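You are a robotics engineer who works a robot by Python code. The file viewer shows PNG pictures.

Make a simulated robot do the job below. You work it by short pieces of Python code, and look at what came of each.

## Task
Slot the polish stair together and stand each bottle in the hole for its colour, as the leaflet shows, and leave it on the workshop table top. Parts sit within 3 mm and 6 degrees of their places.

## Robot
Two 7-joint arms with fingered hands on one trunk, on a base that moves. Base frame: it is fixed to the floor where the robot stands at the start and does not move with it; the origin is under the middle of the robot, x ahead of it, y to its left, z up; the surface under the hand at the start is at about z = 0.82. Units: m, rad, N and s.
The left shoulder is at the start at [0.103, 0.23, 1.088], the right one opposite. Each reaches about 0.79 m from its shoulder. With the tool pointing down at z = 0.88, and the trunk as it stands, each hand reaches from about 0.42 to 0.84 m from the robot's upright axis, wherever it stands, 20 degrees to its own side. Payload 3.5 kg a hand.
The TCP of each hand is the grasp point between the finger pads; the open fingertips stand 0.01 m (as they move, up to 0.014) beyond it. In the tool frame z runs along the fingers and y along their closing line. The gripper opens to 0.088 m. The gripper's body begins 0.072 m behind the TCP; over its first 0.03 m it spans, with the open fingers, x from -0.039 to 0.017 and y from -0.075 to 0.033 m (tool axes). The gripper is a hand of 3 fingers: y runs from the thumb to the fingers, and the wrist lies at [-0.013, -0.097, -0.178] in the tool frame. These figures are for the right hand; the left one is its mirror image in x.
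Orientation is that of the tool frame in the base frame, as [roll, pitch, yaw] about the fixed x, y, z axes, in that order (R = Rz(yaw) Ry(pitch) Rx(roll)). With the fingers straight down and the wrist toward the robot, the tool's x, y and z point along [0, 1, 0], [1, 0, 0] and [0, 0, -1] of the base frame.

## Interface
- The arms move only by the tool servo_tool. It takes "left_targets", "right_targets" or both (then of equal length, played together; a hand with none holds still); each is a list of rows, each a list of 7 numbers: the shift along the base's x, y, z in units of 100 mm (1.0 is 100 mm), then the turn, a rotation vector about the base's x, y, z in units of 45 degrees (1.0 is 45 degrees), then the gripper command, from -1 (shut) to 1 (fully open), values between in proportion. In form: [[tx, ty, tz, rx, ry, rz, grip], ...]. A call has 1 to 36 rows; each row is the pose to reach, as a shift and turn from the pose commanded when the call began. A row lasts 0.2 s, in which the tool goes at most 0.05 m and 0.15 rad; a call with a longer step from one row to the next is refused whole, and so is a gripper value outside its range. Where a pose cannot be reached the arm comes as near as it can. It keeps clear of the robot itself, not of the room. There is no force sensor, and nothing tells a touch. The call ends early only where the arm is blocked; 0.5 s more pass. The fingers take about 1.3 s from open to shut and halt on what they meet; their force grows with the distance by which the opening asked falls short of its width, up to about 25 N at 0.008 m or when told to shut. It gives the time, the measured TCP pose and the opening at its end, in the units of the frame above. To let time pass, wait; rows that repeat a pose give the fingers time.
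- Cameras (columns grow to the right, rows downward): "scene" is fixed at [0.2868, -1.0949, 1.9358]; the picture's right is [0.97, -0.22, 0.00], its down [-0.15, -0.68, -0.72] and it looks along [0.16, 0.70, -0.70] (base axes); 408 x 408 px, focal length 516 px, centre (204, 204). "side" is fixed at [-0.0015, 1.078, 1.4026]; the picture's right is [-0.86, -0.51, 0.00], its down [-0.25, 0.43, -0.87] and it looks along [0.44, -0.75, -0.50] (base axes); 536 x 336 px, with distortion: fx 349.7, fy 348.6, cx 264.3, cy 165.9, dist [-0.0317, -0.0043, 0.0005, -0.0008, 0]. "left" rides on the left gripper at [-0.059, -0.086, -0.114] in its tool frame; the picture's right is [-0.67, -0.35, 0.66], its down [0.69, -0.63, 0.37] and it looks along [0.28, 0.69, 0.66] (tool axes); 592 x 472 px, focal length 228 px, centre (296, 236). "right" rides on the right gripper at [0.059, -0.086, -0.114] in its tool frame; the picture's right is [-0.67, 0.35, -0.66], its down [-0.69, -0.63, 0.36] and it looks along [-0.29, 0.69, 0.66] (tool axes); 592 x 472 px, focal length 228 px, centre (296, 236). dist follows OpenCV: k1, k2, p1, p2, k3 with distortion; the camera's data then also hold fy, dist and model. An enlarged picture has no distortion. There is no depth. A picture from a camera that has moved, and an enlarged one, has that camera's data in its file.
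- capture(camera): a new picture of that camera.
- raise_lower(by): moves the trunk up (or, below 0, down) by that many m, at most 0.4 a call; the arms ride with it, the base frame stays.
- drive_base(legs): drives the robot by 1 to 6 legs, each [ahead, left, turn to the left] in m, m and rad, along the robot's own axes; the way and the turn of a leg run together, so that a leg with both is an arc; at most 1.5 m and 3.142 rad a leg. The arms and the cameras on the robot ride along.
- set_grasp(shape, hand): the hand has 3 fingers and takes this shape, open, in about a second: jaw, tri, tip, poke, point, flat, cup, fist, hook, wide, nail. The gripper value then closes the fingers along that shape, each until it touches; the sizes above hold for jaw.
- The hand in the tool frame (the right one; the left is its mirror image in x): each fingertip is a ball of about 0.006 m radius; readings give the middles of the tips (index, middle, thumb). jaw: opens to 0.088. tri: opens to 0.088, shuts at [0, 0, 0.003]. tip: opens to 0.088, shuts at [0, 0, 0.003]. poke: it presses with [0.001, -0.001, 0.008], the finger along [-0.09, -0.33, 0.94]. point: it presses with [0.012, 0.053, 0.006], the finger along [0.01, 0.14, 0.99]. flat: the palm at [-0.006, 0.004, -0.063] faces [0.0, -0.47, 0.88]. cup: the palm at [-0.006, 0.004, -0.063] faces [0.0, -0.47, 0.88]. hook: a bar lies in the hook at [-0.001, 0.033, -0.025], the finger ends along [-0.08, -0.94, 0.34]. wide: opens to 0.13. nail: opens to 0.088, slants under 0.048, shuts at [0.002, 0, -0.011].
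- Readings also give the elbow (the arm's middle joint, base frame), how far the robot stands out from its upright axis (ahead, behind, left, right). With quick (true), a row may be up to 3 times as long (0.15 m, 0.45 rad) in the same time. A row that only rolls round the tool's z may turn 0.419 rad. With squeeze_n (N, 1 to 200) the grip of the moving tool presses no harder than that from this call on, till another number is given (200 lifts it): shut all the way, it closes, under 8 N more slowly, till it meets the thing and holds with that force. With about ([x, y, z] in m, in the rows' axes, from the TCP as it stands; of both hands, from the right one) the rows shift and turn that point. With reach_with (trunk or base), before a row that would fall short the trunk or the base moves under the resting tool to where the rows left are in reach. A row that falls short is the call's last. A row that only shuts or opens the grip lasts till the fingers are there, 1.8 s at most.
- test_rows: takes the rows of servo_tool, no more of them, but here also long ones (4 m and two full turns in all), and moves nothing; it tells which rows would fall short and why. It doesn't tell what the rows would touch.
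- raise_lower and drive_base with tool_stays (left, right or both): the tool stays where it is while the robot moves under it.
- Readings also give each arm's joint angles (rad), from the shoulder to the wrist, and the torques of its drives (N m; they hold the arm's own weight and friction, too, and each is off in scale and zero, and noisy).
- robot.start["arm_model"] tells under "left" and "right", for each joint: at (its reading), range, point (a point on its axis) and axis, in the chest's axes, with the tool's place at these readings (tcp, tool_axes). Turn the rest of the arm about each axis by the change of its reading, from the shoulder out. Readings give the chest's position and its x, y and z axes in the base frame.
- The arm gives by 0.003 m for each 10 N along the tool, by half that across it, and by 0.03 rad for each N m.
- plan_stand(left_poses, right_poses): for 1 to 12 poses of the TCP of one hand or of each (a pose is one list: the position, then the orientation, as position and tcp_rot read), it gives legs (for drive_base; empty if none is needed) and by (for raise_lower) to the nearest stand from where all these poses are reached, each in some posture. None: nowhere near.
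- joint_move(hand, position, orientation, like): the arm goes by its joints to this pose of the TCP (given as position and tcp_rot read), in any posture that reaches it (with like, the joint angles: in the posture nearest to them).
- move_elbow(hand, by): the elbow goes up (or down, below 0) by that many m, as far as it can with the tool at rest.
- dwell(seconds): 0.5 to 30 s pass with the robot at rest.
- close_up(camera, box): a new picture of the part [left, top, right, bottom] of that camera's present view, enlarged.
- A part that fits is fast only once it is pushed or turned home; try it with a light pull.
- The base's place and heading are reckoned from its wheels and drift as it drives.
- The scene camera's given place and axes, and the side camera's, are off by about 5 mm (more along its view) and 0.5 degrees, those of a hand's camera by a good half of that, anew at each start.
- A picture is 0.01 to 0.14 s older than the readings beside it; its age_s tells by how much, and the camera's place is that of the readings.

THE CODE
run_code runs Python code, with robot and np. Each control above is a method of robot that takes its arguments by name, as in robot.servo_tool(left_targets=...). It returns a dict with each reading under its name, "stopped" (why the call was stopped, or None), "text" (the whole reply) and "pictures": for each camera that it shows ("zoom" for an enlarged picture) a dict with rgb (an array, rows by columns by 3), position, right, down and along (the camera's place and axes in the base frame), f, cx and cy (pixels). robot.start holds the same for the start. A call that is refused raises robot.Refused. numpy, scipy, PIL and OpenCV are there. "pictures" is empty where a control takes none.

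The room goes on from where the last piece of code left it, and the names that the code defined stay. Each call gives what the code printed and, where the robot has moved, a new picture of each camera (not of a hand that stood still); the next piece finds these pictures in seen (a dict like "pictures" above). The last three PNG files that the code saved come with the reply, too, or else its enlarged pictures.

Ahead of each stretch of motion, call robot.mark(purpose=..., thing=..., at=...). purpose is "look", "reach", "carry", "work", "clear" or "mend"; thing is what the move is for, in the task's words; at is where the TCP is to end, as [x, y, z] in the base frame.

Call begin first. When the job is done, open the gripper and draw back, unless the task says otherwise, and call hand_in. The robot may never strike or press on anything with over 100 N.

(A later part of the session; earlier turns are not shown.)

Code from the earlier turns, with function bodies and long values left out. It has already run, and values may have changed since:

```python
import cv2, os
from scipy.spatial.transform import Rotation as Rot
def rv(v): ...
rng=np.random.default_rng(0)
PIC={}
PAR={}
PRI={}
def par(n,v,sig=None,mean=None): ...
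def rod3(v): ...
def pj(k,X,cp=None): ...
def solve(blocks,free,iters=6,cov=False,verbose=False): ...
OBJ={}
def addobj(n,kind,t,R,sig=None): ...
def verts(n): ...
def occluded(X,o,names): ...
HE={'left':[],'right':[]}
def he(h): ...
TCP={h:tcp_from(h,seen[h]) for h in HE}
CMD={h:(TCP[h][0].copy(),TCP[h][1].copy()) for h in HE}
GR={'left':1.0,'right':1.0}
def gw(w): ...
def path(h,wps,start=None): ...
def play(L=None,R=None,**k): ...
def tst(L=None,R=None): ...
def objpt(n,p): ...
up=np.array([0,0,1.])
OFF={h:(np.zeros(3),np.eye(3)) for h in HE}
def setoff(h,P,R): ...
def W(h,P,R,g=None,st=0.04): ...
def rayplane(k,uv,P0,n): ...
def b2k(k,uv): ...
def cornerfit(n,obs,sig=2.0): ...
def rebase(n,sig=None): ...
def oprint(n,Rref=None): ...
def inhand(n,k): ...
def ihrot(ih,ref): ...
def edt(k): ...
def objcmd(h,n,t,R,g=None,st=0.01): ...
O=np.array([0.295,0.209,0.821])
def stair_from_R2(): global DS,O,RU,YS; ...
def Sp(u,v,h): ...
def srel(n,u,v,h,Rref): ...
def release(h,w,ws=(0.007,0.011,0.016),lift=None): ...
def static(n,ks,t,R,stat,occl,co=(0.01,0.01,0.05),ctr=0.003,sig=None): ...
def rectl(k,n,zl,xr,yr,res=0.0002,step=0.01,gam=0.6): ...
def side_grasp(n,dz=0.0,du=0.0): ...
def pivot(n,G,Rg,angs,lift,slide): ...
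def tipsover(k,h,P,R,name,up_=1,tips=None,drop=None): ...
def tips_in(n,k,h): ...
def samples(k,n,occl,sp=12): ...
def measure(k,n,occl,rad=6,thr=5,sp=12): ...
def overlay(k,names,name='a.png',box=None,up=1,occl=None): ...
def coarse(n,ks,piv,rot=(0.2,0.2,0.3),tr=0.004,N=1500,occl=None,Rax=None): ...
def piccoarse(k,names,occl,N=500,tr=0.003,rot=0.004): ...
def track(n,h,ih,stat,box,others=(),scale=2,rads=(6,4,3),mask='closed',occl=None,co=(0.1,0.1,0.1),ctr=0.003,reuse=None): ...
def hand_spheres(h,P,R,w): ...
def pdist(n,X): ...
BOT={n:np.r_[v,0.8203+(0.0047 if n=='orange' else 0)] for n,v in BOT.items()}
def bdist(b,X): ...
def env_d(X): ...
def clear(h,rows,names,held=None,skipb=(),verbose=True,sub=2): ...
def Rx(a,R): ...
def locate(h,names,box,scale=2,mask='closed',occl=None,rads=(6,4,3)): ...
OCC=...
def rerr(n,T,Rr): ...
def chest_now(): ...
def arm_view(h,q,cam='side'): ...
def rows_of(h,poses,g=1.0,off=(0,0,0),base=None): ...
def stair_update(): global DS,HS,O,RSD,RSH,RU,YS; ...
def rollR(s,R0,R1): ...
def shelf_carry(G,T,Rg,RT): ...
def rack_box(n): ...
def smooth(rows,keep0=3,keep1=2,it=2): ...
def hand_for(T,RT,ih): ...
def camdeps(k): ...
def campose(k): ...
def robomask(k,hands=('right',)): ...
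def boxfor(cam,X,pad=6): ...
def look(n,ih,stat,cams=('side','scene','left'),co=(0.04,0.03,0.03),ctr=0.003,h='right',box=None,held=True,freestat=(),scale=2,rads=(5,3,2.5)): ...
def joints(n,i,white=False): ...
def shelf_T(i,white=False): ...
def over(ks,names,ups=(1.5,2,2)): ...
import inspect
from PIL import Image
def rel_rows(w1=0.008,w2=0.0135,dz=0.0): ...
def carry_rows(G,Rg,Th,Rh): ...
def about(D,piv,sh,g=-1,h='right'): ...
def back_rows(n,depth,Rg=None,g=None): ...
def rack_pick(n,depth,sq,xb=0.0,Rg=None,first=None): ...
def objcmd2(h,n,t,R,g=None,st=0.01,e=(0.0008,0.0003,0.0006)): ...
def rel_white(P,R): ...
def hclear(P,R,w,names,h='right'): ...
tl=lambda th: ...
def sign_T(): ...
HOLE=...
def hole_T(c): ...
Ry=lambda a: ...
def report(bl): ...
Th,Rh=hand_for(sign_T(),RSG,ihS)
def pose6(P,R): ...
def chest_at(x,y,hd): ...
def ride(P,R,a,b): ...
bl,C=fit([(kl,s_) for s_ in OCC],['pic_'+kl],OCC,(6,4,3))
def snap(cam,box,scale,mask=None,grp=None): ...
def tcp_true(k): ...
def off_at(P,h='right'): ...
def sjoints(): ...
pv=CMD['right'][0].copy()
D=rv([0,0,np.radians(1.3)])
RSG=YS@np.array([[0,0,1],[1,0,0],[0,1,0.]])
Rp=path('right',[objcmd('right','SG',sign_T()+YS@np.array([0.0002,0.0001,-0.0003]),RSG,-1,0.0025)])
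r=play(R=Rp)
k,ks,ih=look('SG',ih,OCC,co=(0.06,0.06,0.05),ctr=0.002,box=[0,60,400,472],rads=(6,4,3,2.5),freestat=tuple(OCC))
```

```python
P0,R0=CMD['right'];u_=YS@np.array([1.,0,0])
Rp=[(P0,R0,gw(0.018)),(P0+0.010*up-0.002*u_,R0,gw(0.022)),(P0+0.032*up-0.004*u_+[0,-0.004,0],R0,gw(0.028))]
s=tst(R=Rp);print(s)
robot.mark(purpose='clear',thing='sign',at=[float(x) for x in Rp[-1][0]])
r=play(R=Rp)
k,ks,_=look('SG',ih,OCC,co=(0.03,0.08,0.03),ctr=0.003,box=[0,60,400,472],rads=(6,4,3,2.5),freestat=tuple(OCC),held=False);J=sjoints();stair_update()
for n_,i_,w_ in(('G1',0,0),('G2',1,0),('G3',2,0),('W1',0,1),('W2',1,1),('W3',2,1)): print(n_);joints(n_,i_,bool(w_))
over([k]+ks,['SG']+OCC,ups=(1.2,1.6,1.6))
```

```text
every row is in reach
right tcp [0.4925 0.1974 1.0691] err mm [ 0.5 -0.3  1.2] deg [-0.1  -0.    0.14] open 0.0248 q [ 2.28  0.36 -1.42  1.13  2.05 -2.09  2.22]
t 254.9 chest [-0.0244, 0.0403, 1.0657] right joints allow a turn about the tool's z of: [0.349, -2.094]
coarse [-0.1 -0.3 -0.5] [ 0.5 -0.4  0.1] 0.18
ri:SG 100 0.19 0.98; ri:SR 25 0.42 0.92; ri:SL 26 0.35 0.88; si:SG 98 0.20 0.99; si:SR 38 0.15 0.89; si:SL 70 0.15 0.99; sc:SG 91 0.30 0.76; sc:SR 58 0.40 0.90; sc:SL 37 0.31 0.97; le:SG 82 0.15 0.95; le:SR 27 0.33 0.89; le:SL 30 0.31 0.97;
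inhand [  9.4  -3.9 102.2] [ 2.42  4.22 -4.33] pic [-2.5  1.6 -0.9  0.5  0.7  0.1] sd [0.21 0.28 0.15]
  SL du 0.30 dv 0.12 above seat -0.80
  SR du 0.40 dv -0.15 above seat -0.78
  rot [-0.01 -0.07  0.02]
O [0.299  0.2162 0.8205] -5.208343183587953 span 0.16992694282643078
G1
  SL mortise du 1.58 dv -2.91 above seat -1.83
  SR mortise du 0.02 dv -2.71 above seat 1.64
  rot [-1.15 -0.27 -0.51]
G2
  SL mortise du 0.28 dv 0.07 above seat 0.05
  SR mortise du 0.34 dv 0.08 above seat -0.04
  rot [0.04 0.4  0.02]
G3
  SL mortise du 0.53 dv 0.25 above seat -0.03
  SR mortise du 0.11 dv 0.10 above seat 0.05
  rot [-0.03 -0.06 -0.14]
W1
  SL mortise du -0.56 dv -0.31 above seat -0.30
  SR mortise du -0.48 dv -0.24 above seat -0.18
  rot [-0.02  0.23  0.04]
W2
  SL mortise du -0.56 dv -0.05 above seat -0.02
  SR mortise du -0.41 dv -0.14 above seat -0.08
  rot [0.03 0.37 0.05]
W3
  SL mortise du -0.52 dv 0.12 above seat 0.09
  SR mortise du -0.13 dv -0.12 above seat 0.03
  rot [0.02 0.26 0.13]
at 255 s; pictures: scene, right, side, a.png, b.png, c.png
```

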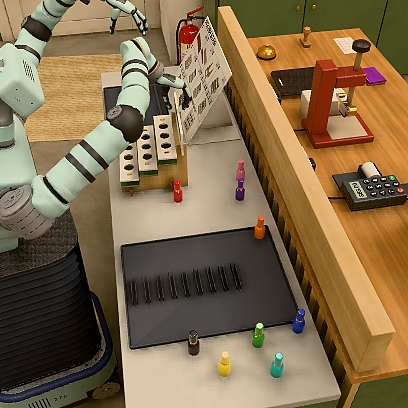

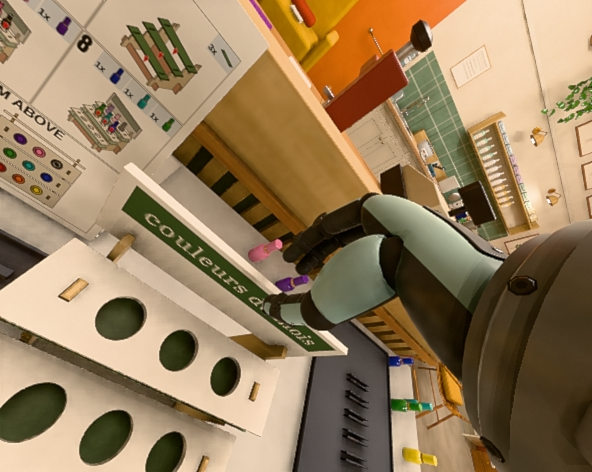

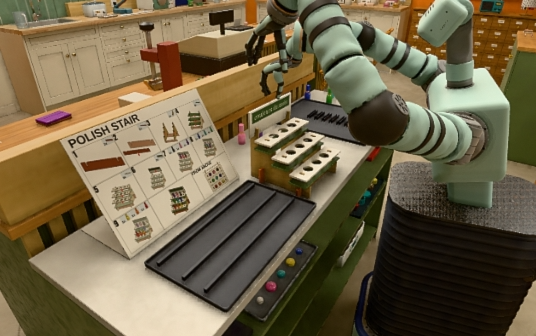

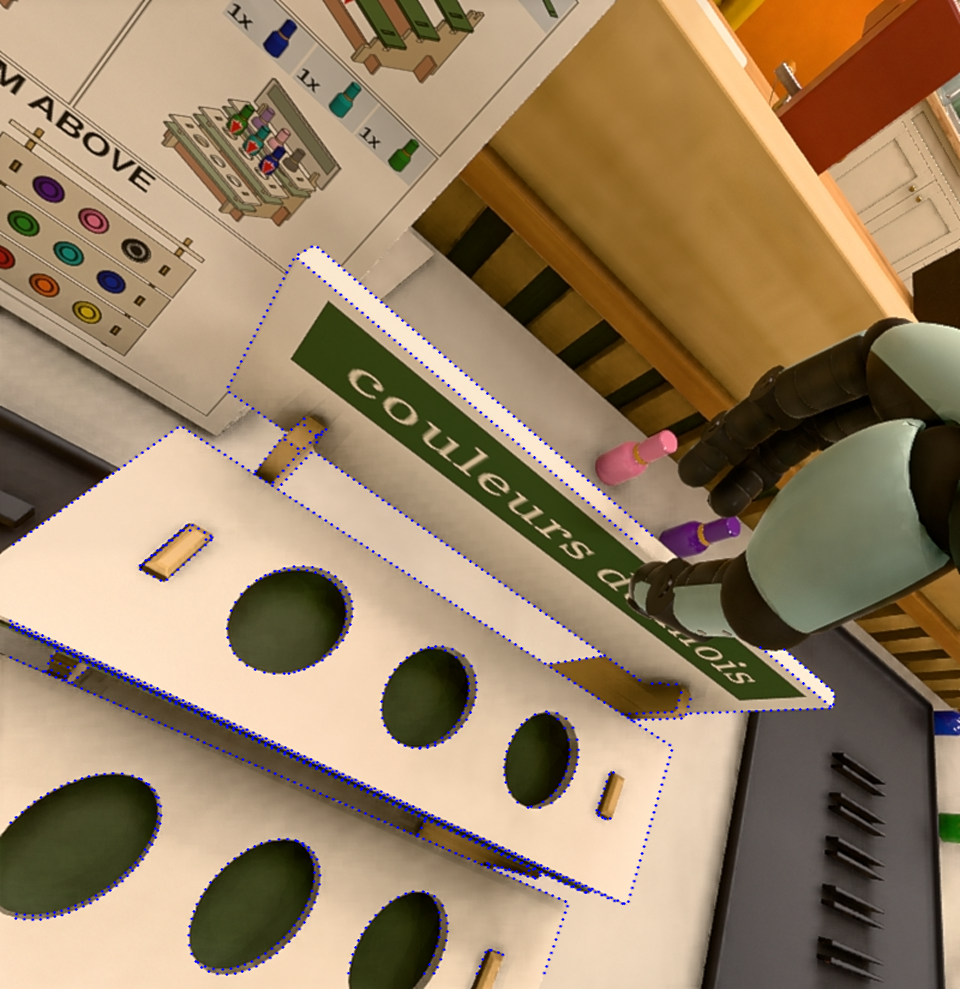

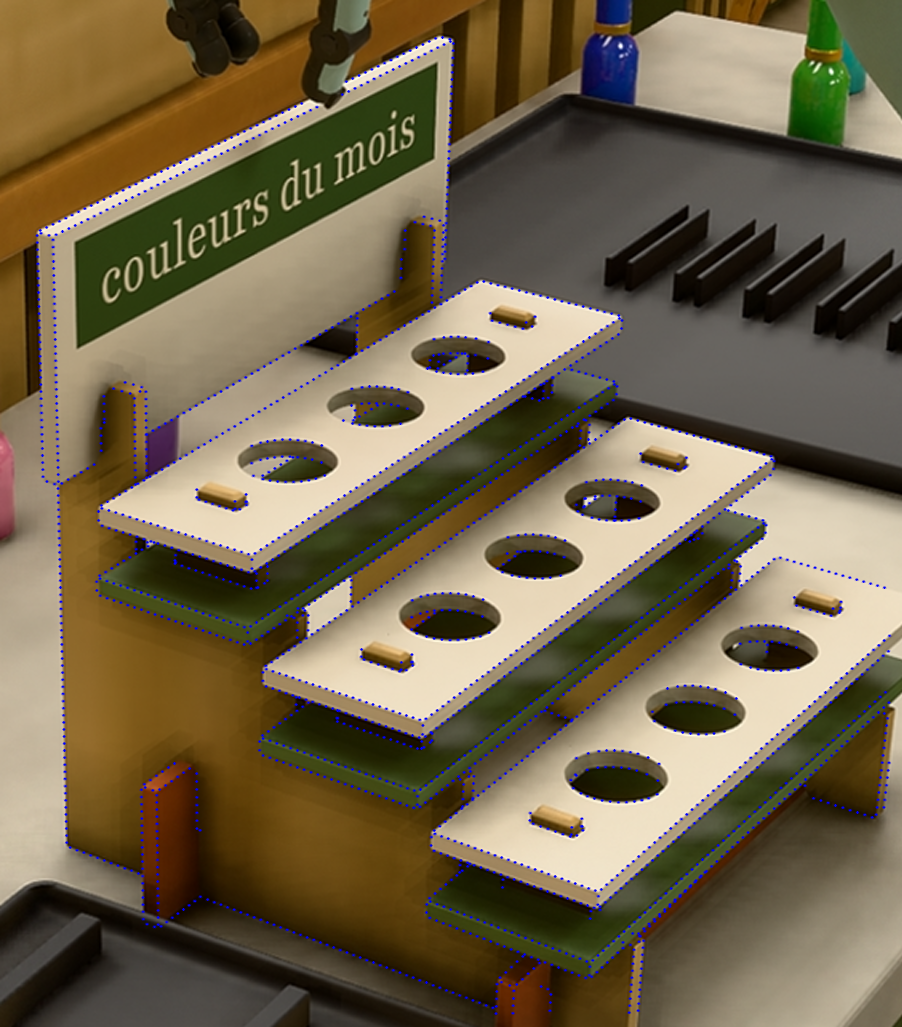

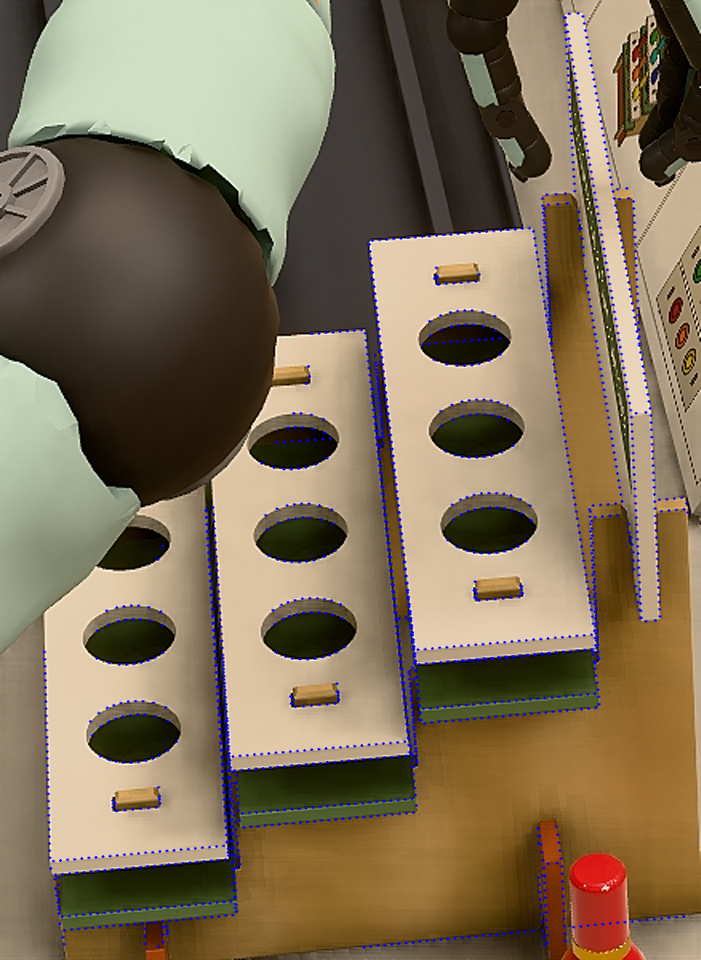

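```python
OCC.append('SG');RSG=YS@np.array([[0,0,1],[1,0,0],[0,1,0.]])
OBJ['G1']['t0']=shelf_T(0);OBJ['G1']['R0']=RSH;par('o_G1',np.zeros(6),[0.002]*3+[0.01]*3)
print('R1',(YS.T@(verts('R1')-O).T).T.min(0),(YS.T@(verts('R1')-O).T).T.max(0))
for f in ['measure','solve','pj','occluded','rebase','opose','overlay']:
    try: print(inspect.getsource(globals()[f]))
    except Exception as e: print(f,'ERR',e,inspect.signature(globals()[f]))
cand=[]
for kk in PIC:
    if kk[:2]=='ri':
        uv=pj(kk,np.array([BOT['red'],BOT['red']+0.077*up]));sh=PIC[kk]['rgb'].shape
        if ((uv>40)&(uv<np.array([sh[1],sh[0]])-40)).all(): cand.append((kk,int(np.linalg.norm(uv[0]-uv[1]))))
print(cand)
```

```text
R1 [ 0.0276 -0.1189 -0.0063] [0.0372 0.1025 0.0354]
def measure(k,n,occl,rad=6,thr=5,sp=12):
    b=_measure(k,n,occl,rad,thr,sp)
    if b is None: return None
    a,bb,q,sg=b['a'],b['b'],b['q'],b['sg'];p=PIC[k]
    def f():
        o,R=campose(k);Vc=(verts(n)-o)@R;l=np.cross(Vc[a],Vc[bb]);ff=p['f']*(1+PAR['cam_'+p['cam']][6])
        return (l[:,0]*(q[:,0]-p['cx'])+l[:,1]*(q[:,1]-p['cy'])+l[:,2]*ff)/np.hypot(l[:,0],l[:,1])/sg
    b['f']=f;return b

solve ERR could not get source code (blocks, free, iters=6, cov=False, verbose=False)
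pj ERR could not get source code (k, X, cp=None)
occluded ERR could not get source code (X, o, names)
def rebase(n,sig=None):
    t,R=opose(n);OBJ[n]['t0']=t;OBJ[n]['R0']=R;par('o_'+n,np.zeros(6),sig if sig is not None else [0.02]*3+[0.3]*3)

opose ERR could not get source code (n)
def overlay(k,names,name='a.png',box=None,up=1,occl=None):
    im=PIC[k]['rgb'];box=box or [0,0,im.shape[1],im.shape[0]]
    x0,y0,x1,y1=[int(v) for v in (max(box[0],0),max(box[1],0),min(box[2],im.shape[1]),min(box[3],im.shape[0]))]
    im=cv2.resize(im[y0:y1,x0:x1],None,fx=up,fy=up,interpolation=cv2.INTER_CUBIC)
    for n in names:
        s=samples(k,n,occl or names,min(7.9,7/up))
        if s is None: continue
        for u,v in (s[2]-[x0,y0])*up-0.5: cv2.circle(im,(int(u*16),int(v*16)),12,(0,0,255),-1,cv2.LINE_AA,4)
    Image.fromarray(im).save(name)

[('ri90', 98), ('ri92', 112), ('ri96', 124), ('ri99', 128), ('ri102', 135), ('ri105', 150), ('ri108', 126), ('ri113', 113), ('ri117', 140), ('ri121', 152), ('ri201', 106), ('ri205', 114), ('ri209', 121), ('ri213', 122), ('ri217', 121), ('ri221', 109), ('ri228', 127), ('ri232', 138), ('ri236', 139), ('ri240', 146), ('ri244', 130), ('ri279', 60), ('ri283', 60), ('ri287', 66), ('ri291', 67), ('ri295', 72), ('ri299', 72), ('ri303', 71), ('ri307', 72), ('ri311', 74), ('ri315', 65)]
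at 255 s; pictures: none, as the robot has not moved
```

```python
OBJ['R1']['t0']=OBJ['R1']['t0'];print(OBJ['R1'].get('Rref'))
# put low rail back at its nominal place for refit
addobj('R1','rail1',Sp(0.03,0,0),YS@np.array([[0,0,1],[1,0,0],[0,1,0.]]));print('R1',(YS.T@(verts('R1')-O).T).T.min(0),(YS.T@(verts('R1')-O).T).T.max(0))
par('d_bot',np.array([0.0142,0.0015,0.036,0.044,0.0085,0.048,0.0085,0.0082,0.0765,0.001]),[0.002]*10)
def bprof():
    R,fb,h1,h2,rc,h3,r1,r2,H,ft=PAR['d_bot'];P=[]
    for a in np.linspace(0,np.pi/2,4): P.append((R-fb+fb*np.sin(a),fb-fb*np.cos(a)))
    for z in np.linspace(fb,h1,14)[1:-1]: P.append((R,z))
    for a in np.linspace(0,np.pi/2*0.9,7): P.append((rc+(R-rc)*np.cos(a),h1+(h2-h1)*np.sin(a)))
    for s in np.linspace(0,1,11): P.append((r1+(r2-r1)*s,h3+(H-ft-h3)*s))
    for a in np.linspace(0,np.pi/2,3)[1:]: P.append((r2-ft+ft*np.cos(a),H-ft+ft*np.sin(a)))
    return np.array(P)
BP={}
def setbot(c,t,R=np.eye(3),sig=(0.005,0.005,0.005,0.1,0.1)):
    BP[c]=(np.array(t,float),np.array(R));par('b_'+c,np.zeros(5),list(sig))
def bpose(c):
    x=PAR['b_'+c];return BP[c][0]+x[:3],rod3(np.array([x[3],x[4],0]))@BP[c][1]
def bpts(c,ii,ph):
    P=bprof();t,R=bpose(c);return np.c_[P[ii,0]*np.cos(ph),P[ii,0]*np.sin(ph),P[ii,1]]@R.T+t
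def bsil(k,c,occl=(),sp=5):
    P=bprof();m=180;ii=np.repeat(np.arange(len(P)),m);ph=np.tile(np.arange(m)*2*np.pi/m,len(P));X=bpts(c,ii,ph);cp=campose(k)
    if (((X-cp[0])@cp[1][:,2])<0.02).any(): return None
    uv=pj(k,X,cp);lo=uv.min(0)-6;S=min(6,900/np.ptp(uv,axis=0).max());q=(uv-lo)*S;sz=(q.max(0)+6*S).astype(int);M=np.zeros((sz[1],sz[0]),np.uint8)
    Q=q.reshape(len(P),m,2)
    for i in range(len(P)-1): cv2.fillConvexPoly(M,cv2.convexHull(np.round(Q[i:i+2].reshape(-1,2)*16).astype(np.int32)),1,shift=4)
    D=cv2.distanceTransform(M,cv2.DIST_L2,5);B=cv2.GaussianBlur(M.astype(np.float32),(0,0),2.5*S/2);gy,gx=np.gradient(B)
    qi=np.round(q).astype(int);d=D[qi[:,1],qi[:,0]];idx=np.where(d<1.6)[0];idx=idx[np.argsort(d[idx],kind='stable')];sel=[]
    for j in idx:
        if not sel or np.min(np.linalg.norm(uv[sel]-uv[j],axis=1))>sp: sel.append(j)
    sel=np.array(sel);n=-np.c_[gx[qi[sel,1],qi[sel,0]],gy[qi[sel,1],qi[sel,0]]];n/=np.linalg.norm(n,axis=1)[:,None]+1e-9
    sh=PIC[k]['rgb'].shape;u=uv[sel];ok=(u[:,0]>8)&(u[:,1]>8)&(u[:,0]<sh[1]-8)&(u[:,1]<sh[0]-8)
    sel,n=sel[ok],n[ok]
    if len(sel) and PIC[k].get('mask') is not None: u=uv[sel].astype(int);ok=PIC[k]['mask'][u[:,1],u[:,0]]==0;sel,n=sel[ok],n[ok]
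    if len(sel) and len(occl): ok=~occluded(X[sel],cp[0],list(occl));sel,n=sel[ok],n[ok]
    return (ii[sel],ph[sel],uv[sel],n) if len(sel)>3 else None
from scipy.ndimage import map_coordinates
def bmeasure(k,c,occl=(),rad=5,thr=5,sg=0.7):
    s=bsil(k,c,occl)
    if s is None: return None
    ii,ph,uv,n=s;p=PIC[k]
    if 'blur' not in p: p['blur']=cv2.GaussianBlur(p['rgb'].astype(np.float32),(0,0),0.8)
    ts=np.arange(-rad-1,rad+1.01,0.25);tg=np.c_[-n[:,1],n[:,0]];pr=0
    for o in(-1.5,0,1.5):
        xy=uv[:,None]+n[:,None]*ts[None,:,None]+tg[:,None]*o-0.5
        pr=pr+np.stack([map_coordinates(p['blur'][...,j],[xy[...,1],xy[...,0]],order=1,mode='nearest') for j in range(3)],-1)/3
    g=np.linalg.norm(pr[:,8:]-pr[:,:-8],axis=2)/2;tt=ts[4:-4];w=g*np.exp(-0.5*(tt/(rad*0.9))**2);j=w.argmax(1);r_=np.arange(len(j))
    lo=np.clip(j-3,0,len(tt)-1);hi=np.clip(j+3,0,len(tt)-1);j=np.array([a+g[i,a:b+1].argmax() for i,(a,b) in enumerate(zip(lo,hi))])
    ok=(g[r_,j]>thr)&(j>0)&(j<len(tt)-1);q=uv+n*tt[j][:,None];ii,ph,q,n=ii[ok],ph[ok],q[ok],n[ok]
    if len(q)<4: return None
    sg=sg*(1.0 if p['cam'] in HE else 1.4)
    return dict(tag=(k,c),q=q,sg=sg,f=lambda: ((pj(k,bpts(c,ii,ph))-q)*n).sum(1)/sg)
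def bover(k,cs,occl=(),pad=25,size=520,names=()):
    X=np.vstack([[bpose(c)[0],bpose(c)[0]+bpose(c)[1][:,2]*0.077] for c in cs]);uv=pj(k,X);r_=pad+0.35*np.linalg.norm(uv[0]-uv[1]);im=PIC[k]['rgb']
    x0,y0=np.maximum(uv.min(0)-r_,0).astype(int);x1,y1=np.minimum(uv.max(0)+r_,[im.shape[1],im.shape[0]]).astype(int)
    if x1<=x0 or y1<=y0: return np.zeros((size,size,3),np.uint8)
    u=size/max(x1-x0,y1-y0);o=cv2.resize(im[y0:y1,x0:x1],None,fx=u,fy=u,interpolation=cv2.INTER_CUBIC)
    for c in cs:
        s=bsil(k,c,occl,sp=6/u)
        if s is not None:
            for a,b in (s[2]-[x0,y0])*u-0.5: cv2.circle(o,(int(a*16),int(b*16)),14,(0,255,255),-1,cv2.LINE_AA,4)
    for n in names:
        s=samples(k,n,list(occl) or list(names),min(7.9,7/u))
        if s is not None:
            for a,b in (s[2]-[x0,y0])*u-0.5: cv2.circle(o,(int(a*16),int(b*16)),11,(0,0,255),-1,cv2.LINE_AA,4)
    out=np.zeros((size,size,3),np.uint8);out[:o.shape[0],:o.shape[1]]=o[:size,:size];return out
def sheet(ims,name='a.png',cols=2):
    ims=list(ims)+[np.zeros_like(ims[0])]*(-len(ims)%cols);Image.fromarray(np.vstack([np.hstack(ims[i:i+cols]) for i in range(0,len(ims),cols)])).save(name)
setbot('red',BOT['red'],sig=(0.003,0.003,0.0002,0.0005,0.0005))
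kred=['ri108','ri201','ri221','ri244']
ksr=snap('scene',[160,170,200,212],6,None)
sheet([bover(kk,['red']) for kk in kred+[ksr]],cols=3)
```

```text
[[ 0.09    0.      0.9959]
 [ 0.9959  0.     -0.09  ]
 [ 0.      1.      0.    ]]
R1 [ 0.0271 -0.11    0.    ] [0.0329 0.11   0.0281]
at 255 s; pictures: a.png
```

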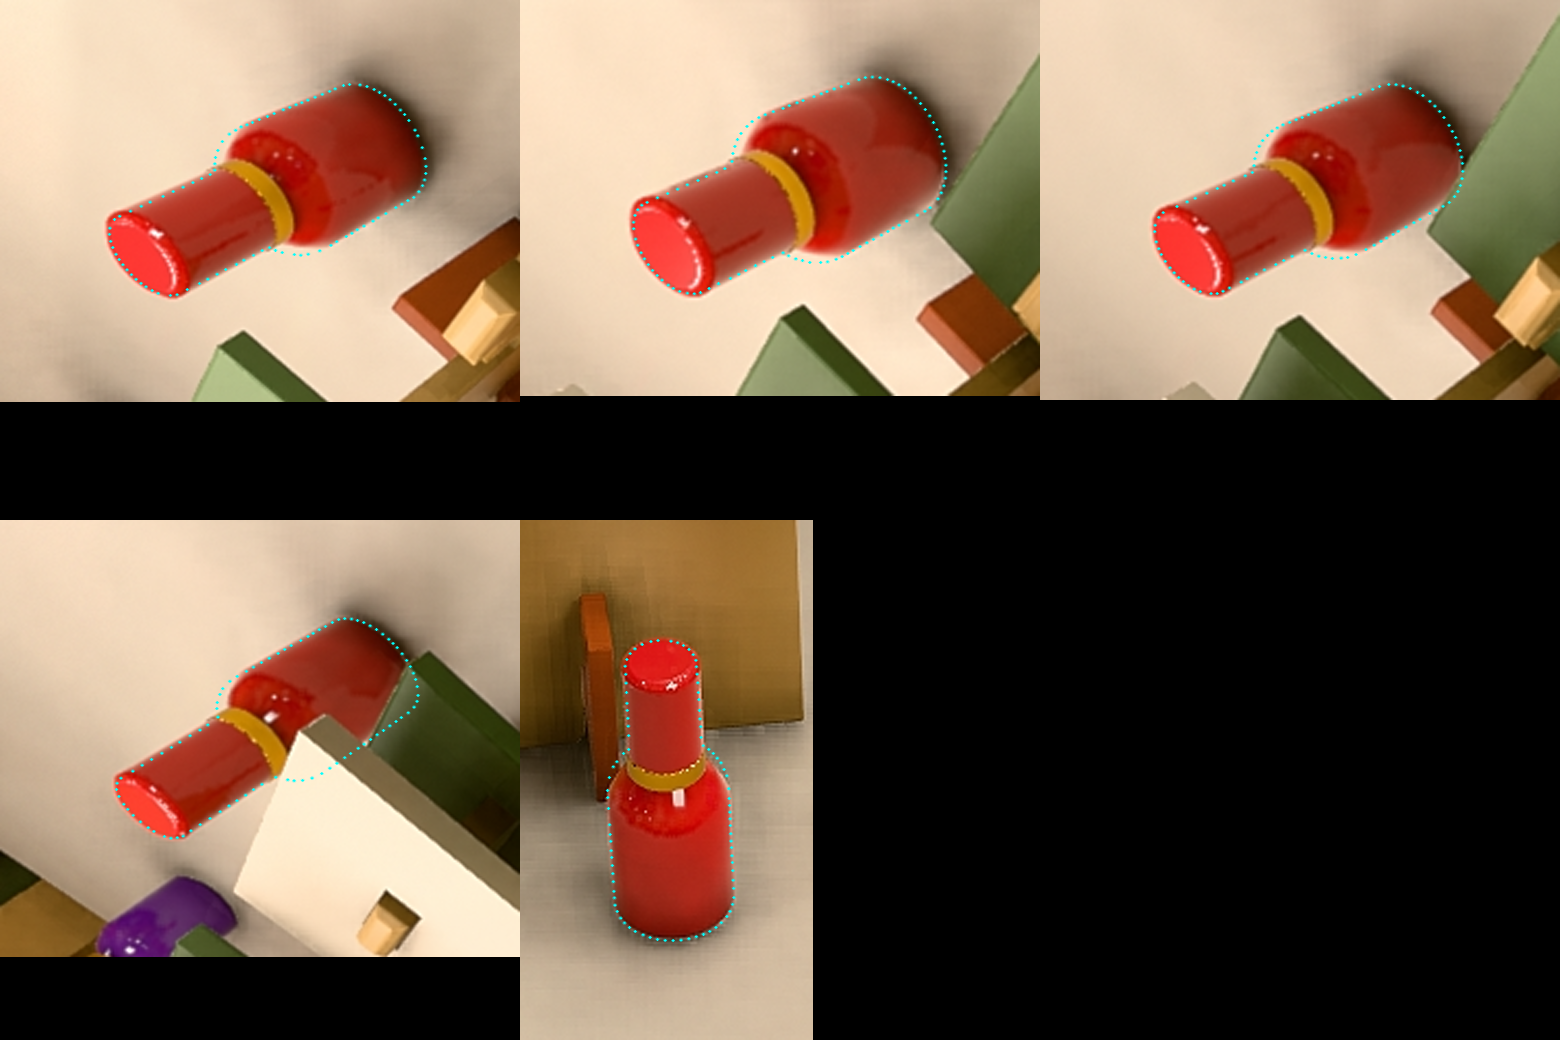

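```python
par('d_bot',np.array([0.0140,0.002,0.033,0.043,0.0075,0.046,0.0088,0.0086,0.0765,0.001]),[0.001,0.001,0.003,0.003,0.002,0.002,0.001,0.001,0.002,0.0005])
def bfit(pairs,free,rads=(5,3,2.5),occl=(),extra=None,rep=True):
    for rad in rads:
        bl=[b for k,c in pairs for b in [bmeasure(k,c,occl,rad)] if b];ex=extra(rad) if extra else []
        C=solve(bl+ex,free,3,cov=True)
    if rep: print(' '.join('%s:%s %d %.2f %.2f;'%(b['tag'][0][:2],b['tag'][1],len(b['q']),np.median(np.abs(b['f']()*b['sg'])),(np.abs(b['f']()*b['sg'])<1.2).mean()) for b in bl))
    return bl,C
bl,C=bfit([(kk,'red') for kk in ['ri108','ri201','ri221',ksr]],['b_red','d_bot'],rads=(6,4,3,2.5,2.5))
print((PAR['d_bot']*1000).round(2),(C['d_bot']*1000).round(2),bpose('red')[0])
sheet([bover(kk,['red']) for kk in ['ri108','ri201','ri221',ksr]],'a.png',cols=2)
KB={}
for c in HOLE:
    if c!='red': setbot(c,BOT[c],sig=(0.004,0.004,0.0002,0.0005,0.0005))
    X=np.array([BOT[c]+[dx,0,z] for dx in(-0.02,0.02) for z in(-0.01,0.09)])
    KB[c]=snap('scene',boxfor('scene',X,6),6,None)
    bfit([(KB[c],c)],['b_'+c],rads=(10,6,3,2.5));print(c,bpose(c)[0],((bpose(c)[0]-BOT[c])*1000).round(1))
sheet([bover(KB[c],[c],size=340) for c in HOLE],'b.png',cols=3)
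```

```text
Traceback (most recent call last):
  File "code150", line 8, in <module>
    bl,C=bfit([(kk,'red') for kk in ['ri108','ri201','ri221',ksr]],['b_red','d_bot'],rads=(6,4,3,2.5,2.5))
         ~~~~^^^^^^^^^^^^^^^^^^^^^^^^^^^^^^^^^^^^^^^^^^^^^^^^^^^^^^^^^^^^^^^^^^^^^^^^^^^^^^^^^^^^^^^^^^^^^
  File "code150", line 5, in bfit
    C=solve(bl+ex,free,3,cov=True)
KeyError: 'deps'
at 255 s; pictures: none, as the robot has not moved
```

```python
print(measure(k,'SG',OCC)['deps'])
_bm=bmeasure
def bmeasure(k,c,occl=(),rad=5,thr=5,sg=0.7):
    b=_bm(k,c,occl,rad,thr,sg)
    if b: p=PIC[k];b['deps']={'b_'+c,'d_bot','cam_'+p['cam'],'pic_'+p['grp'],'stand%d'%p['stand']}
    return b
bl,C=bfit([(kk,'red') for kk in ['ri108','ri201','ri221',ksr]],['b_red','d_bot'],rads=(6,4,3,2.5,2.5))
print((PAR['d_bot']*1000).round(2),(C['d_bot']*1000).round(2),bpose('red')[0])
sheet([bover(kk,['red']) for kk in ['ri108','ri201','ri221',ksr]],'a.png',cols=2)
KB={}
for c in HOLE:
    if c!='red': setbot(c,BOT[c],sig=(0.004,0.004,0.0002,0.0005,0.0005))
    X=np.array([BOT[c]+[dx,0,z] for dx in(-0.02,0.02) for z in(-0.01,0.09)])
    KB[c]=snap('scene',boxfor('scene',X,6),6,None)
    bfit([(KB[c],c)],['b_'+c],rads=(10,6,3,2.5));print(c,bpose(c)[0],((bpose(c)[0]-BOT[c])*1000).round(1))
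sheet([bover(KB[c],[c],size=340) for c in HOLE],'b.png',cols=3)
```

```text
['cam_right', 'stand2', 'pic_ri315', 'o_SG', 'd_sign', 'thick']
ri:red 63 0.28 1.00; ri:red 58 0.26 0.97; ri:red 56 0.28 0.95; sc:red 55 0.30 0.96;
[14.06  2.52 30.51 41.39  7.29 46.18  8.91  8.62 76.41  0.67] [0.05 0.33 0.87 1.2  1.26 1.98 0.09 0.07 0.31 0.4 ] [0.4572 0.0552 0.8203]
sc:black 61 0.51 0.85;
black [ 0.3971 -0.4643  0.8203] [-0.  -0.8  0. ]
sc:pink 53 0.44 0.94;
pink [0.671  0.1048 0.8203] [ 0.9  0.4 -0. ]
sc:purple 54 0.28 1.00;
purple [0.6461 0.02   0.8203] [ 0.2 -0.4  0. ]
sc:blue 62 0.48 0.95;
blue [ 0.6594 -0.4636  0.8203] [-0.1 -1.   0. ]
sc:teal 64 0.53 0.89;
teal [ 0.571  -0.5619  0.8203] [-0.3 -1.1  0. ]
sc:green 57 0.57 0.82;
green [ 0.5515 -0.4793  0.8203] [-0.1 -1.5 -0. ]
sc:yellow 61 0.79 0.93;
yellow [ 0.4553 -0.5318  0.8203] [ 0.3 -1.8  0. ]
sc:orange 57 0.48 0.84;
orange [ 0.6571 -0.1494  0.825 ] [0.3 0.  0. ]
sc:red 55 0.26 0.96;
red [0.4572 0.0552 0.8203] [-0.1 -0.1  0. ]
at 255 s; pictures: a.png, b.png
```

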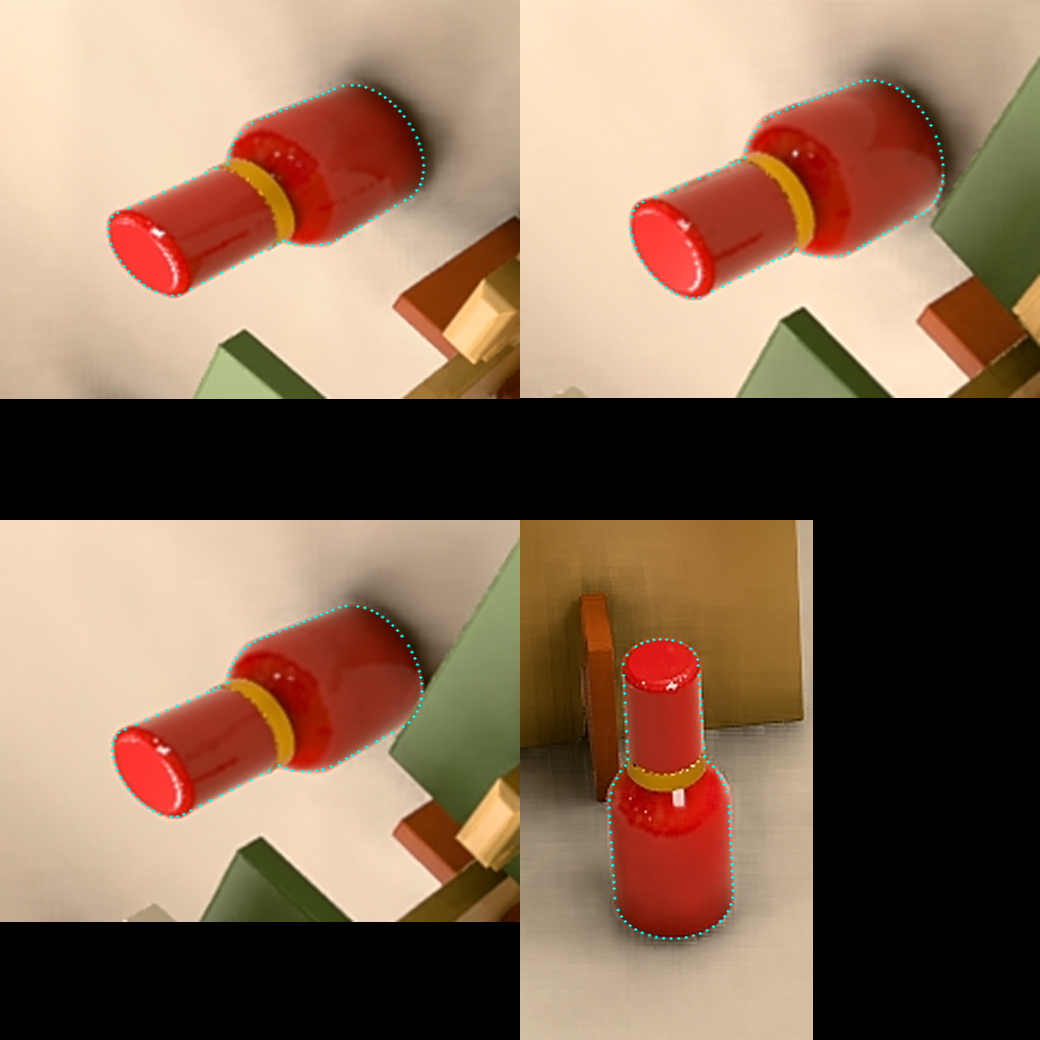

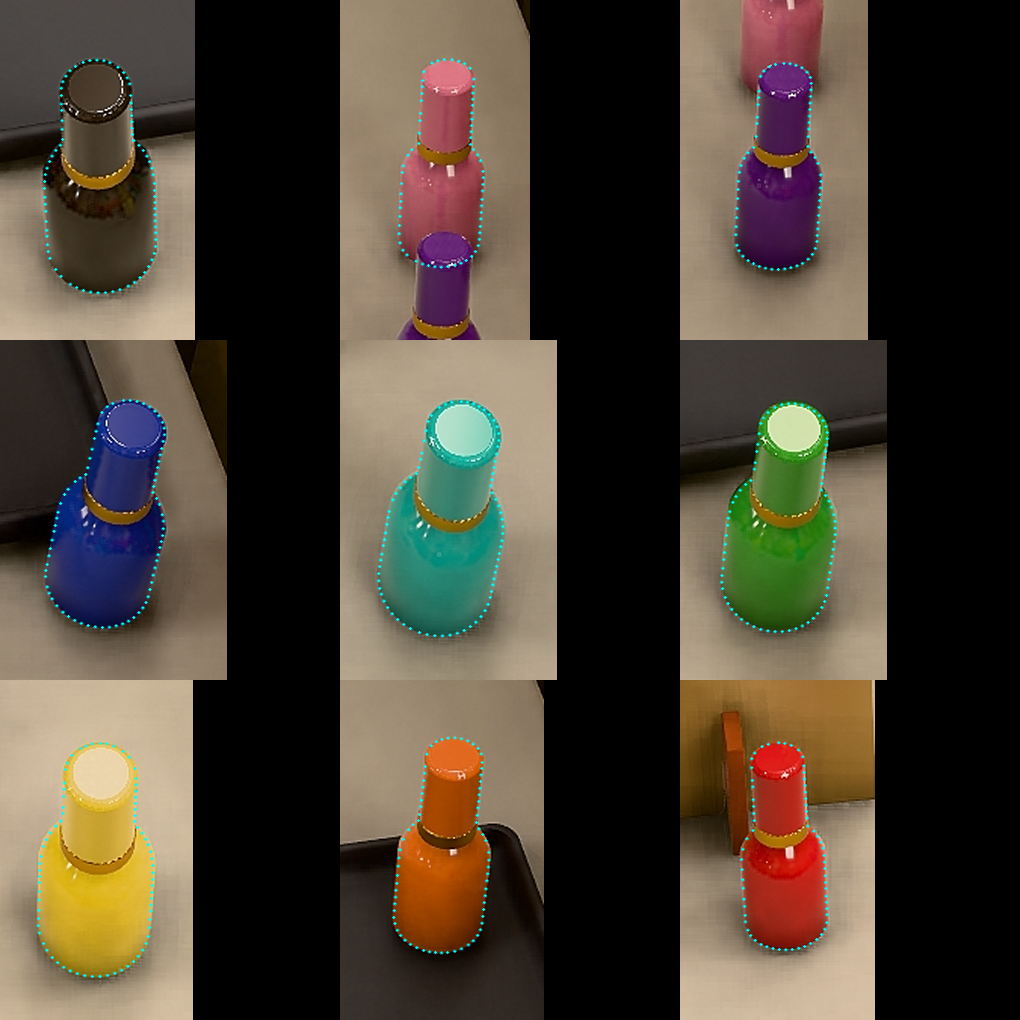

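```python
for c in HOLE: BOT[c]=bpose(c)[0].copy()
GH=0.067;IHB=np.array([-0.001,-0.002,GH])
def hole_T(c):
    i,v=HOLE[c];p=objpt('W%d'%(i+1),[-v,0,0]);p[2]=O[2]+0.046+0.036*i;return p
def gpose(B,yaw,ihb=None):
    R=Ry(yaw);return B-R@(IHB if ihb is None else ihb),R
def ypath(pts,g=None,k0=1,k1=1):
    rows=[];P0,R0=CMD['right'];wps=[]
    for p_,yaw,st in pts: OFF['right']=off_at(np.array(p_));wps.append(W('right',p_,Ry(yaw),g,st))
    return smooth(path('right',wps),k0,k1)
def bclear(rows,c=None,w=None,names=None,skip=()):
    names=names or OCC;res={};seq=[(CMD['right'][0],CMD['right'][1],GR['right'])]+list(rows)
    for i in range(1,len(seq)):
        for s in(0.5,1):
            P=seq[i-1][0]*(1-s)+seq[i][0]*s;P=P-off_at(P)[0];R=rv(Rot.from_matrix(seq[i][1]@seq[i-1][1].T).as_rotvec()*s)@seq[i-1][1]
            X,rr=hand_spheres('right',P,R,(seq[i][2]+1)*0.044 if w is None else w);nh=len(X)
            if c: X=np.vstack([X,[P+R@(IHB-[0,0,z]) for z in(0.014,0.028,0.045,0.065)],[P+R@(IHB+[0.012*np.cos(a),0.012*np.sin(a),-0.002]) for a in np.arange(8)*np.pi/4]]);rr=np.r_[rr,0.014,0.014,0.009,0.009,np.full(8,0.002)]
            D={n:pdist(n,X) for n in names};D.update({n:bdist(b,X) for n,b in BOT.items() if n!=c and n not in skip});D.update(env_d(X))
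            XL,rl=hand_spheres('left',*CMD['left'],0.088);D['lefthand']=(np.linalg.norm(X[:,None]-XL[None],axis=2)-rl[None]).min(1)
            for n,d in D.items():
                d=d-rr
                for nm,dd in(('hand',d[:nh]),('load',d[nh:])):
                    if len(dd) and((n,nm) not in res or dd.min()<res[(n,nm)][0]): res[(n,nm)]=(dd.min(),i,int(dd.argmin()))
    out=sorted([(round(float(v[0])*1000,1),k_[0],k_[1],'r%d'%v[1],'s%d'%v[2]) for k_,v in res.items()]);print('clear',[o for o in out if o[0]<30][:7]);return out
def pose_clear(P,R,w,skip=()):
    X,rr=hand_spheres('right',P,R,w);D={n:pdist(n,X) for n in OCC};D.update({n:bdist(b,X) for n,b in BOT.items() if n not in skip});D.update(env_d(X))
    return sorted([(round(float((d-rr).min())*1000,1),n,int((d-rr).argmin())) for n,d in D.items()])[:3]
for yaw in(45,60,70,80):
    print(yaw,pose_clear(*gpose(hole_T('purple'),yaw),0.026),pose_clear(*gpose(hole_T('black'),yaw),0.026))
for yaw in(20,45): print('pick',yaw,pose_clear(*gpose(BOT['purple'],yaw),0.032,['purple']),pose_clear(*gpose(BOT['pink'],yaw),0.032,['purple','pink']))
G,Rg=gpose(BOT['purple'],45)
Rp=ypath([([0.52,0.16,1.085],0,0.035),([0.58,0.07,1.06],20,0.04),(G+[-0.01,0.005,0.09],42,0.04),(G+0.05*up,45,0.03),(G+0.028*up,45,0.012)],gw(0.032))
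print(len(Rp),tst(R=Rp));o=bclear(Rp)
```

```text
45 [(0.2, 'SG', 19), (19.6, 'SL', 12), (32.5, 'W3', 24)] [(0.0, 'SG', 19), (32.5, 'W3', 24), (33.8, 'SR', 24)]
60 [(6.1, 'SG', 19), (17.8, 'SL', 13), (32.5, 'W3', 24)] [(5.9, 'SG', 19), (32.4, 'SR', 24), (32.5, 'W3', 24)]
70 [(11.1, 'SG', 19), (18.2, 'SL', 13), (32.5, 'W3', 24)] [(11.0, 'SG', 19), (31.9, 'SR', 24), (32.5, 'W3', 24)]
80 [(16.9, 'SG', 19), (19.8, 'SL', 12), (32.5, 'W3', 24)] [(16.7, 'SG', 19), (30.4, 'SR', 24), (32.6, 'W3', 24)]
pick 20 [(40.3, 'wall', 19), (42.9, 'SG', 61), (49.7, 'pink', 6)] [(18.9, 'wall', 19), (42.9, 'SG', 60), (44.2, 'SR', 61)]
pick 45 [(39.0, 'pink', 6), (44.3, 'wall', 19), (56.5, 'table', 24)] [(23.0, 'wall', 19), (46.2, 'SR', 61), (51.7, 'SG', 61)]
12 every row is in reach
clear [(11.1, 'purple', 'hand', 'r12', 's24'), (18.5, 'SG', 'hand', 'r1', 's24')]
at 255 s; pictures: scene, side
```

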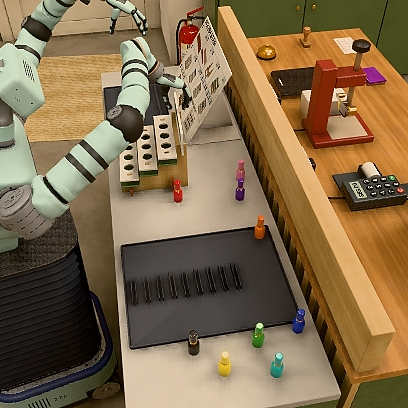

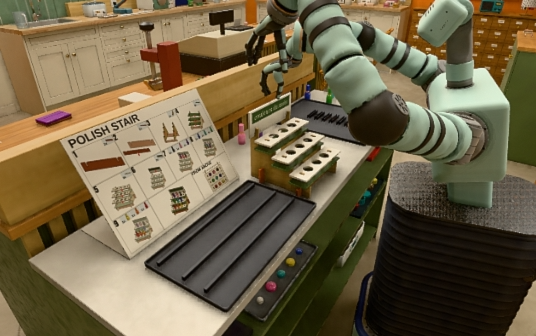

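```python
ETYP=np.array([0.0006,0.0002,0.0006])
def bcoarse(c,ks,sg,N=500,occl=(),piv=None):
    t0,R0=bpose(c);data=[]
    for k in ks:
        s=bsil(k,c,occl)
        if s is not None: data.append((k,campose(k),bpts(c,s[0],s[1]),edt(k)))
    piv=t0+R0[:,2]*0.064 if piv is None else piv;sg=np.array(sg)
    def score(x,cap):
        s=0
        for k,cp,X,dt in data:
            uv=pj(k,(X-piv)@rod3(np.array([x[3],x[4],0])).T+piv+x[:3],cp).astype(int);uv[:,0]=np.clip(uv[:,0],0,dt.shape[1]-1);uv[:,1]=np.clip(uv[:,1],0,dt.shape[0]-1)
            s+=np.minimum(dt[uv[:,1],uv[:,0]],cap).mean()/cap
        return s/len(data)+0.005*((x/sg)**2).sum()
    pop=rng.uniform(-1,1,(N,5))*sg;pop[0]=0
    for cap,keep,sc in((14,30,0.25),(8,15,0.12),(4,8,0.05),(3,1,0)):
        s=np.array([score(x,cap) for x in pop]);top=pop[np.argsort(s)[:keep]];pop=np.vstack([top,np.zeros((1,5)),np.repeat(top,300//keep,0)+rng.normal(size=(300//keep*keep,5))*sg*sc])
    x=top[0];D=rod3(np.array([x[3],x[4],0]));return D@(t0-piv)+piv+x[:3],D@R0,s.min()
def bsight(c):
    X=np.array([BOT[c]+[dx,dy,z] for dx in(-0.02,0.02) for dy in(-0.02,0.02) for z in(0,0.08)]);k=snap('right',boxfor('right',X,8),3,'closed')
    setbot(c,BOT[c],sig=(0.003,0.003,0.0015,0.003,0.003));t,R,sc=bcoarse(c,[k],[0.004,0.004,0.002,0.002,0.002]);BP[c]=(t,np.eye(3));PRI['b_'+c]=PRI['b_'+c]
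    par('b_'+c,np.zeros(5),[0.003,0.003,0.001,0.003,0.003],np.r_[0,0,BOT[c][2]-t[2],0,0]);bfit([(k,c)],['b_'+c],rads=(6,4,3))
    P,R=tcp_true(k);d=bpose(c)[0]-BOT[c];P=P-d;print('sight',c,'shift',(d*1000).round(1),'score %.2f'%sc);return k,P,R
def bpick(c,yaw,sq=8):
    G,Rg=gpose(BOT[c],yaw);k,P,R=bsight(c);print('pre',((P-G)*1000).round(1));ims=[bover(k,[c])]
    if np.linalg.norm((P-G)[:2])>0.008: sheet(ims,cols=1);return None
    OFF['right']=(TCP['right'][0]-P-ETYP,OFF['right'][1])
    r=play(R=path('right',[W('right',G+0.014*up,Rg,None,0.015),W('right',G,Rg,None,0.007)]))
    k,P,R=bsight(c);e=Rg.T@(P-G);print('at (tool axes)',(e*1000).round(1));ims.append(bover(k,[c]));sheet(ims)
    if np.abs(e).max()>0.005: return None
    w=CMD['right'][0]-(0.8*(P-G) if np.abs(e[:2]).max()>0.0022 else 0)
    r=play(R=([(w,CMD['right'][1],GR['right'])] if np.abs(e[:2]).max()>0.0022 else [])+[(w,CMD['right'][1],-1)],squeeze_n=sq);print(r['right_fingertips']);return r
robot.mark(purpose='reach',thing='purple bottle',at=[float(x) for x in G])
r=play(R=Rp)
r=bpick('purple',45)
```

```text
right tcp [0.6458 0.0234 0.9132] err mm [ 1.4 -0.9 -0.7] deg [-0.49 -0.28 -0.37] open 0.0297 q [ 1.55  0.77 -0.93  1.14  1.7  -1.31  0.41]
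t 257.9 chest [-0.0249, 0.0411, 1.0653] right joints allow a turn about the tool's z of: [1.745, -0.698]
ri:purple 66 0.72 0.80;
sight purple shift [ 1.1 -2.5  0.8] score 0.21
pre [ 0.1  1.6 25.1]
right tcp [0.6455 0.0203 0.8871] err mm [ 0.4 -1.3 -0.4] deg [-0.54 -0.34 -0.44] open 0.0297 q [ 1.5   0.76 -0.93  1.15  1.66 -1.26  0.39]
t 258.9 chest [-0.0248, 0.0411, 1.0653] right joints allow a turn about the tool's z of: [1.745, -0.698]
ri:purple 50 0.55 0.90;
sight purple shift [ 1.8 -3.6  1.4] score 0.19
at (tool axes) [ 0.4 -0.9  1.6]
right tcp [0.6456 0.0203 0.8872] err mm [ 0.5 -1.2 -0.3] deg [-0.52 -0.35 -0.43] open 0.0086 q [ 1.5   0.76 -0.93  1.15  1.66 -1.26  0.39]
t 260.2 chest [-0.0248, 0.0411, 1.0652] right joints allow a turn about the tool's z of: [1.745, -0.698]
[[0.0052, 0.0112, 0.0038], [-0.0083, 0.0119, 0.003], [0.0002, -0.0125, 0.003]]
at 260 s; pictures: scene, right, side, a.png
```

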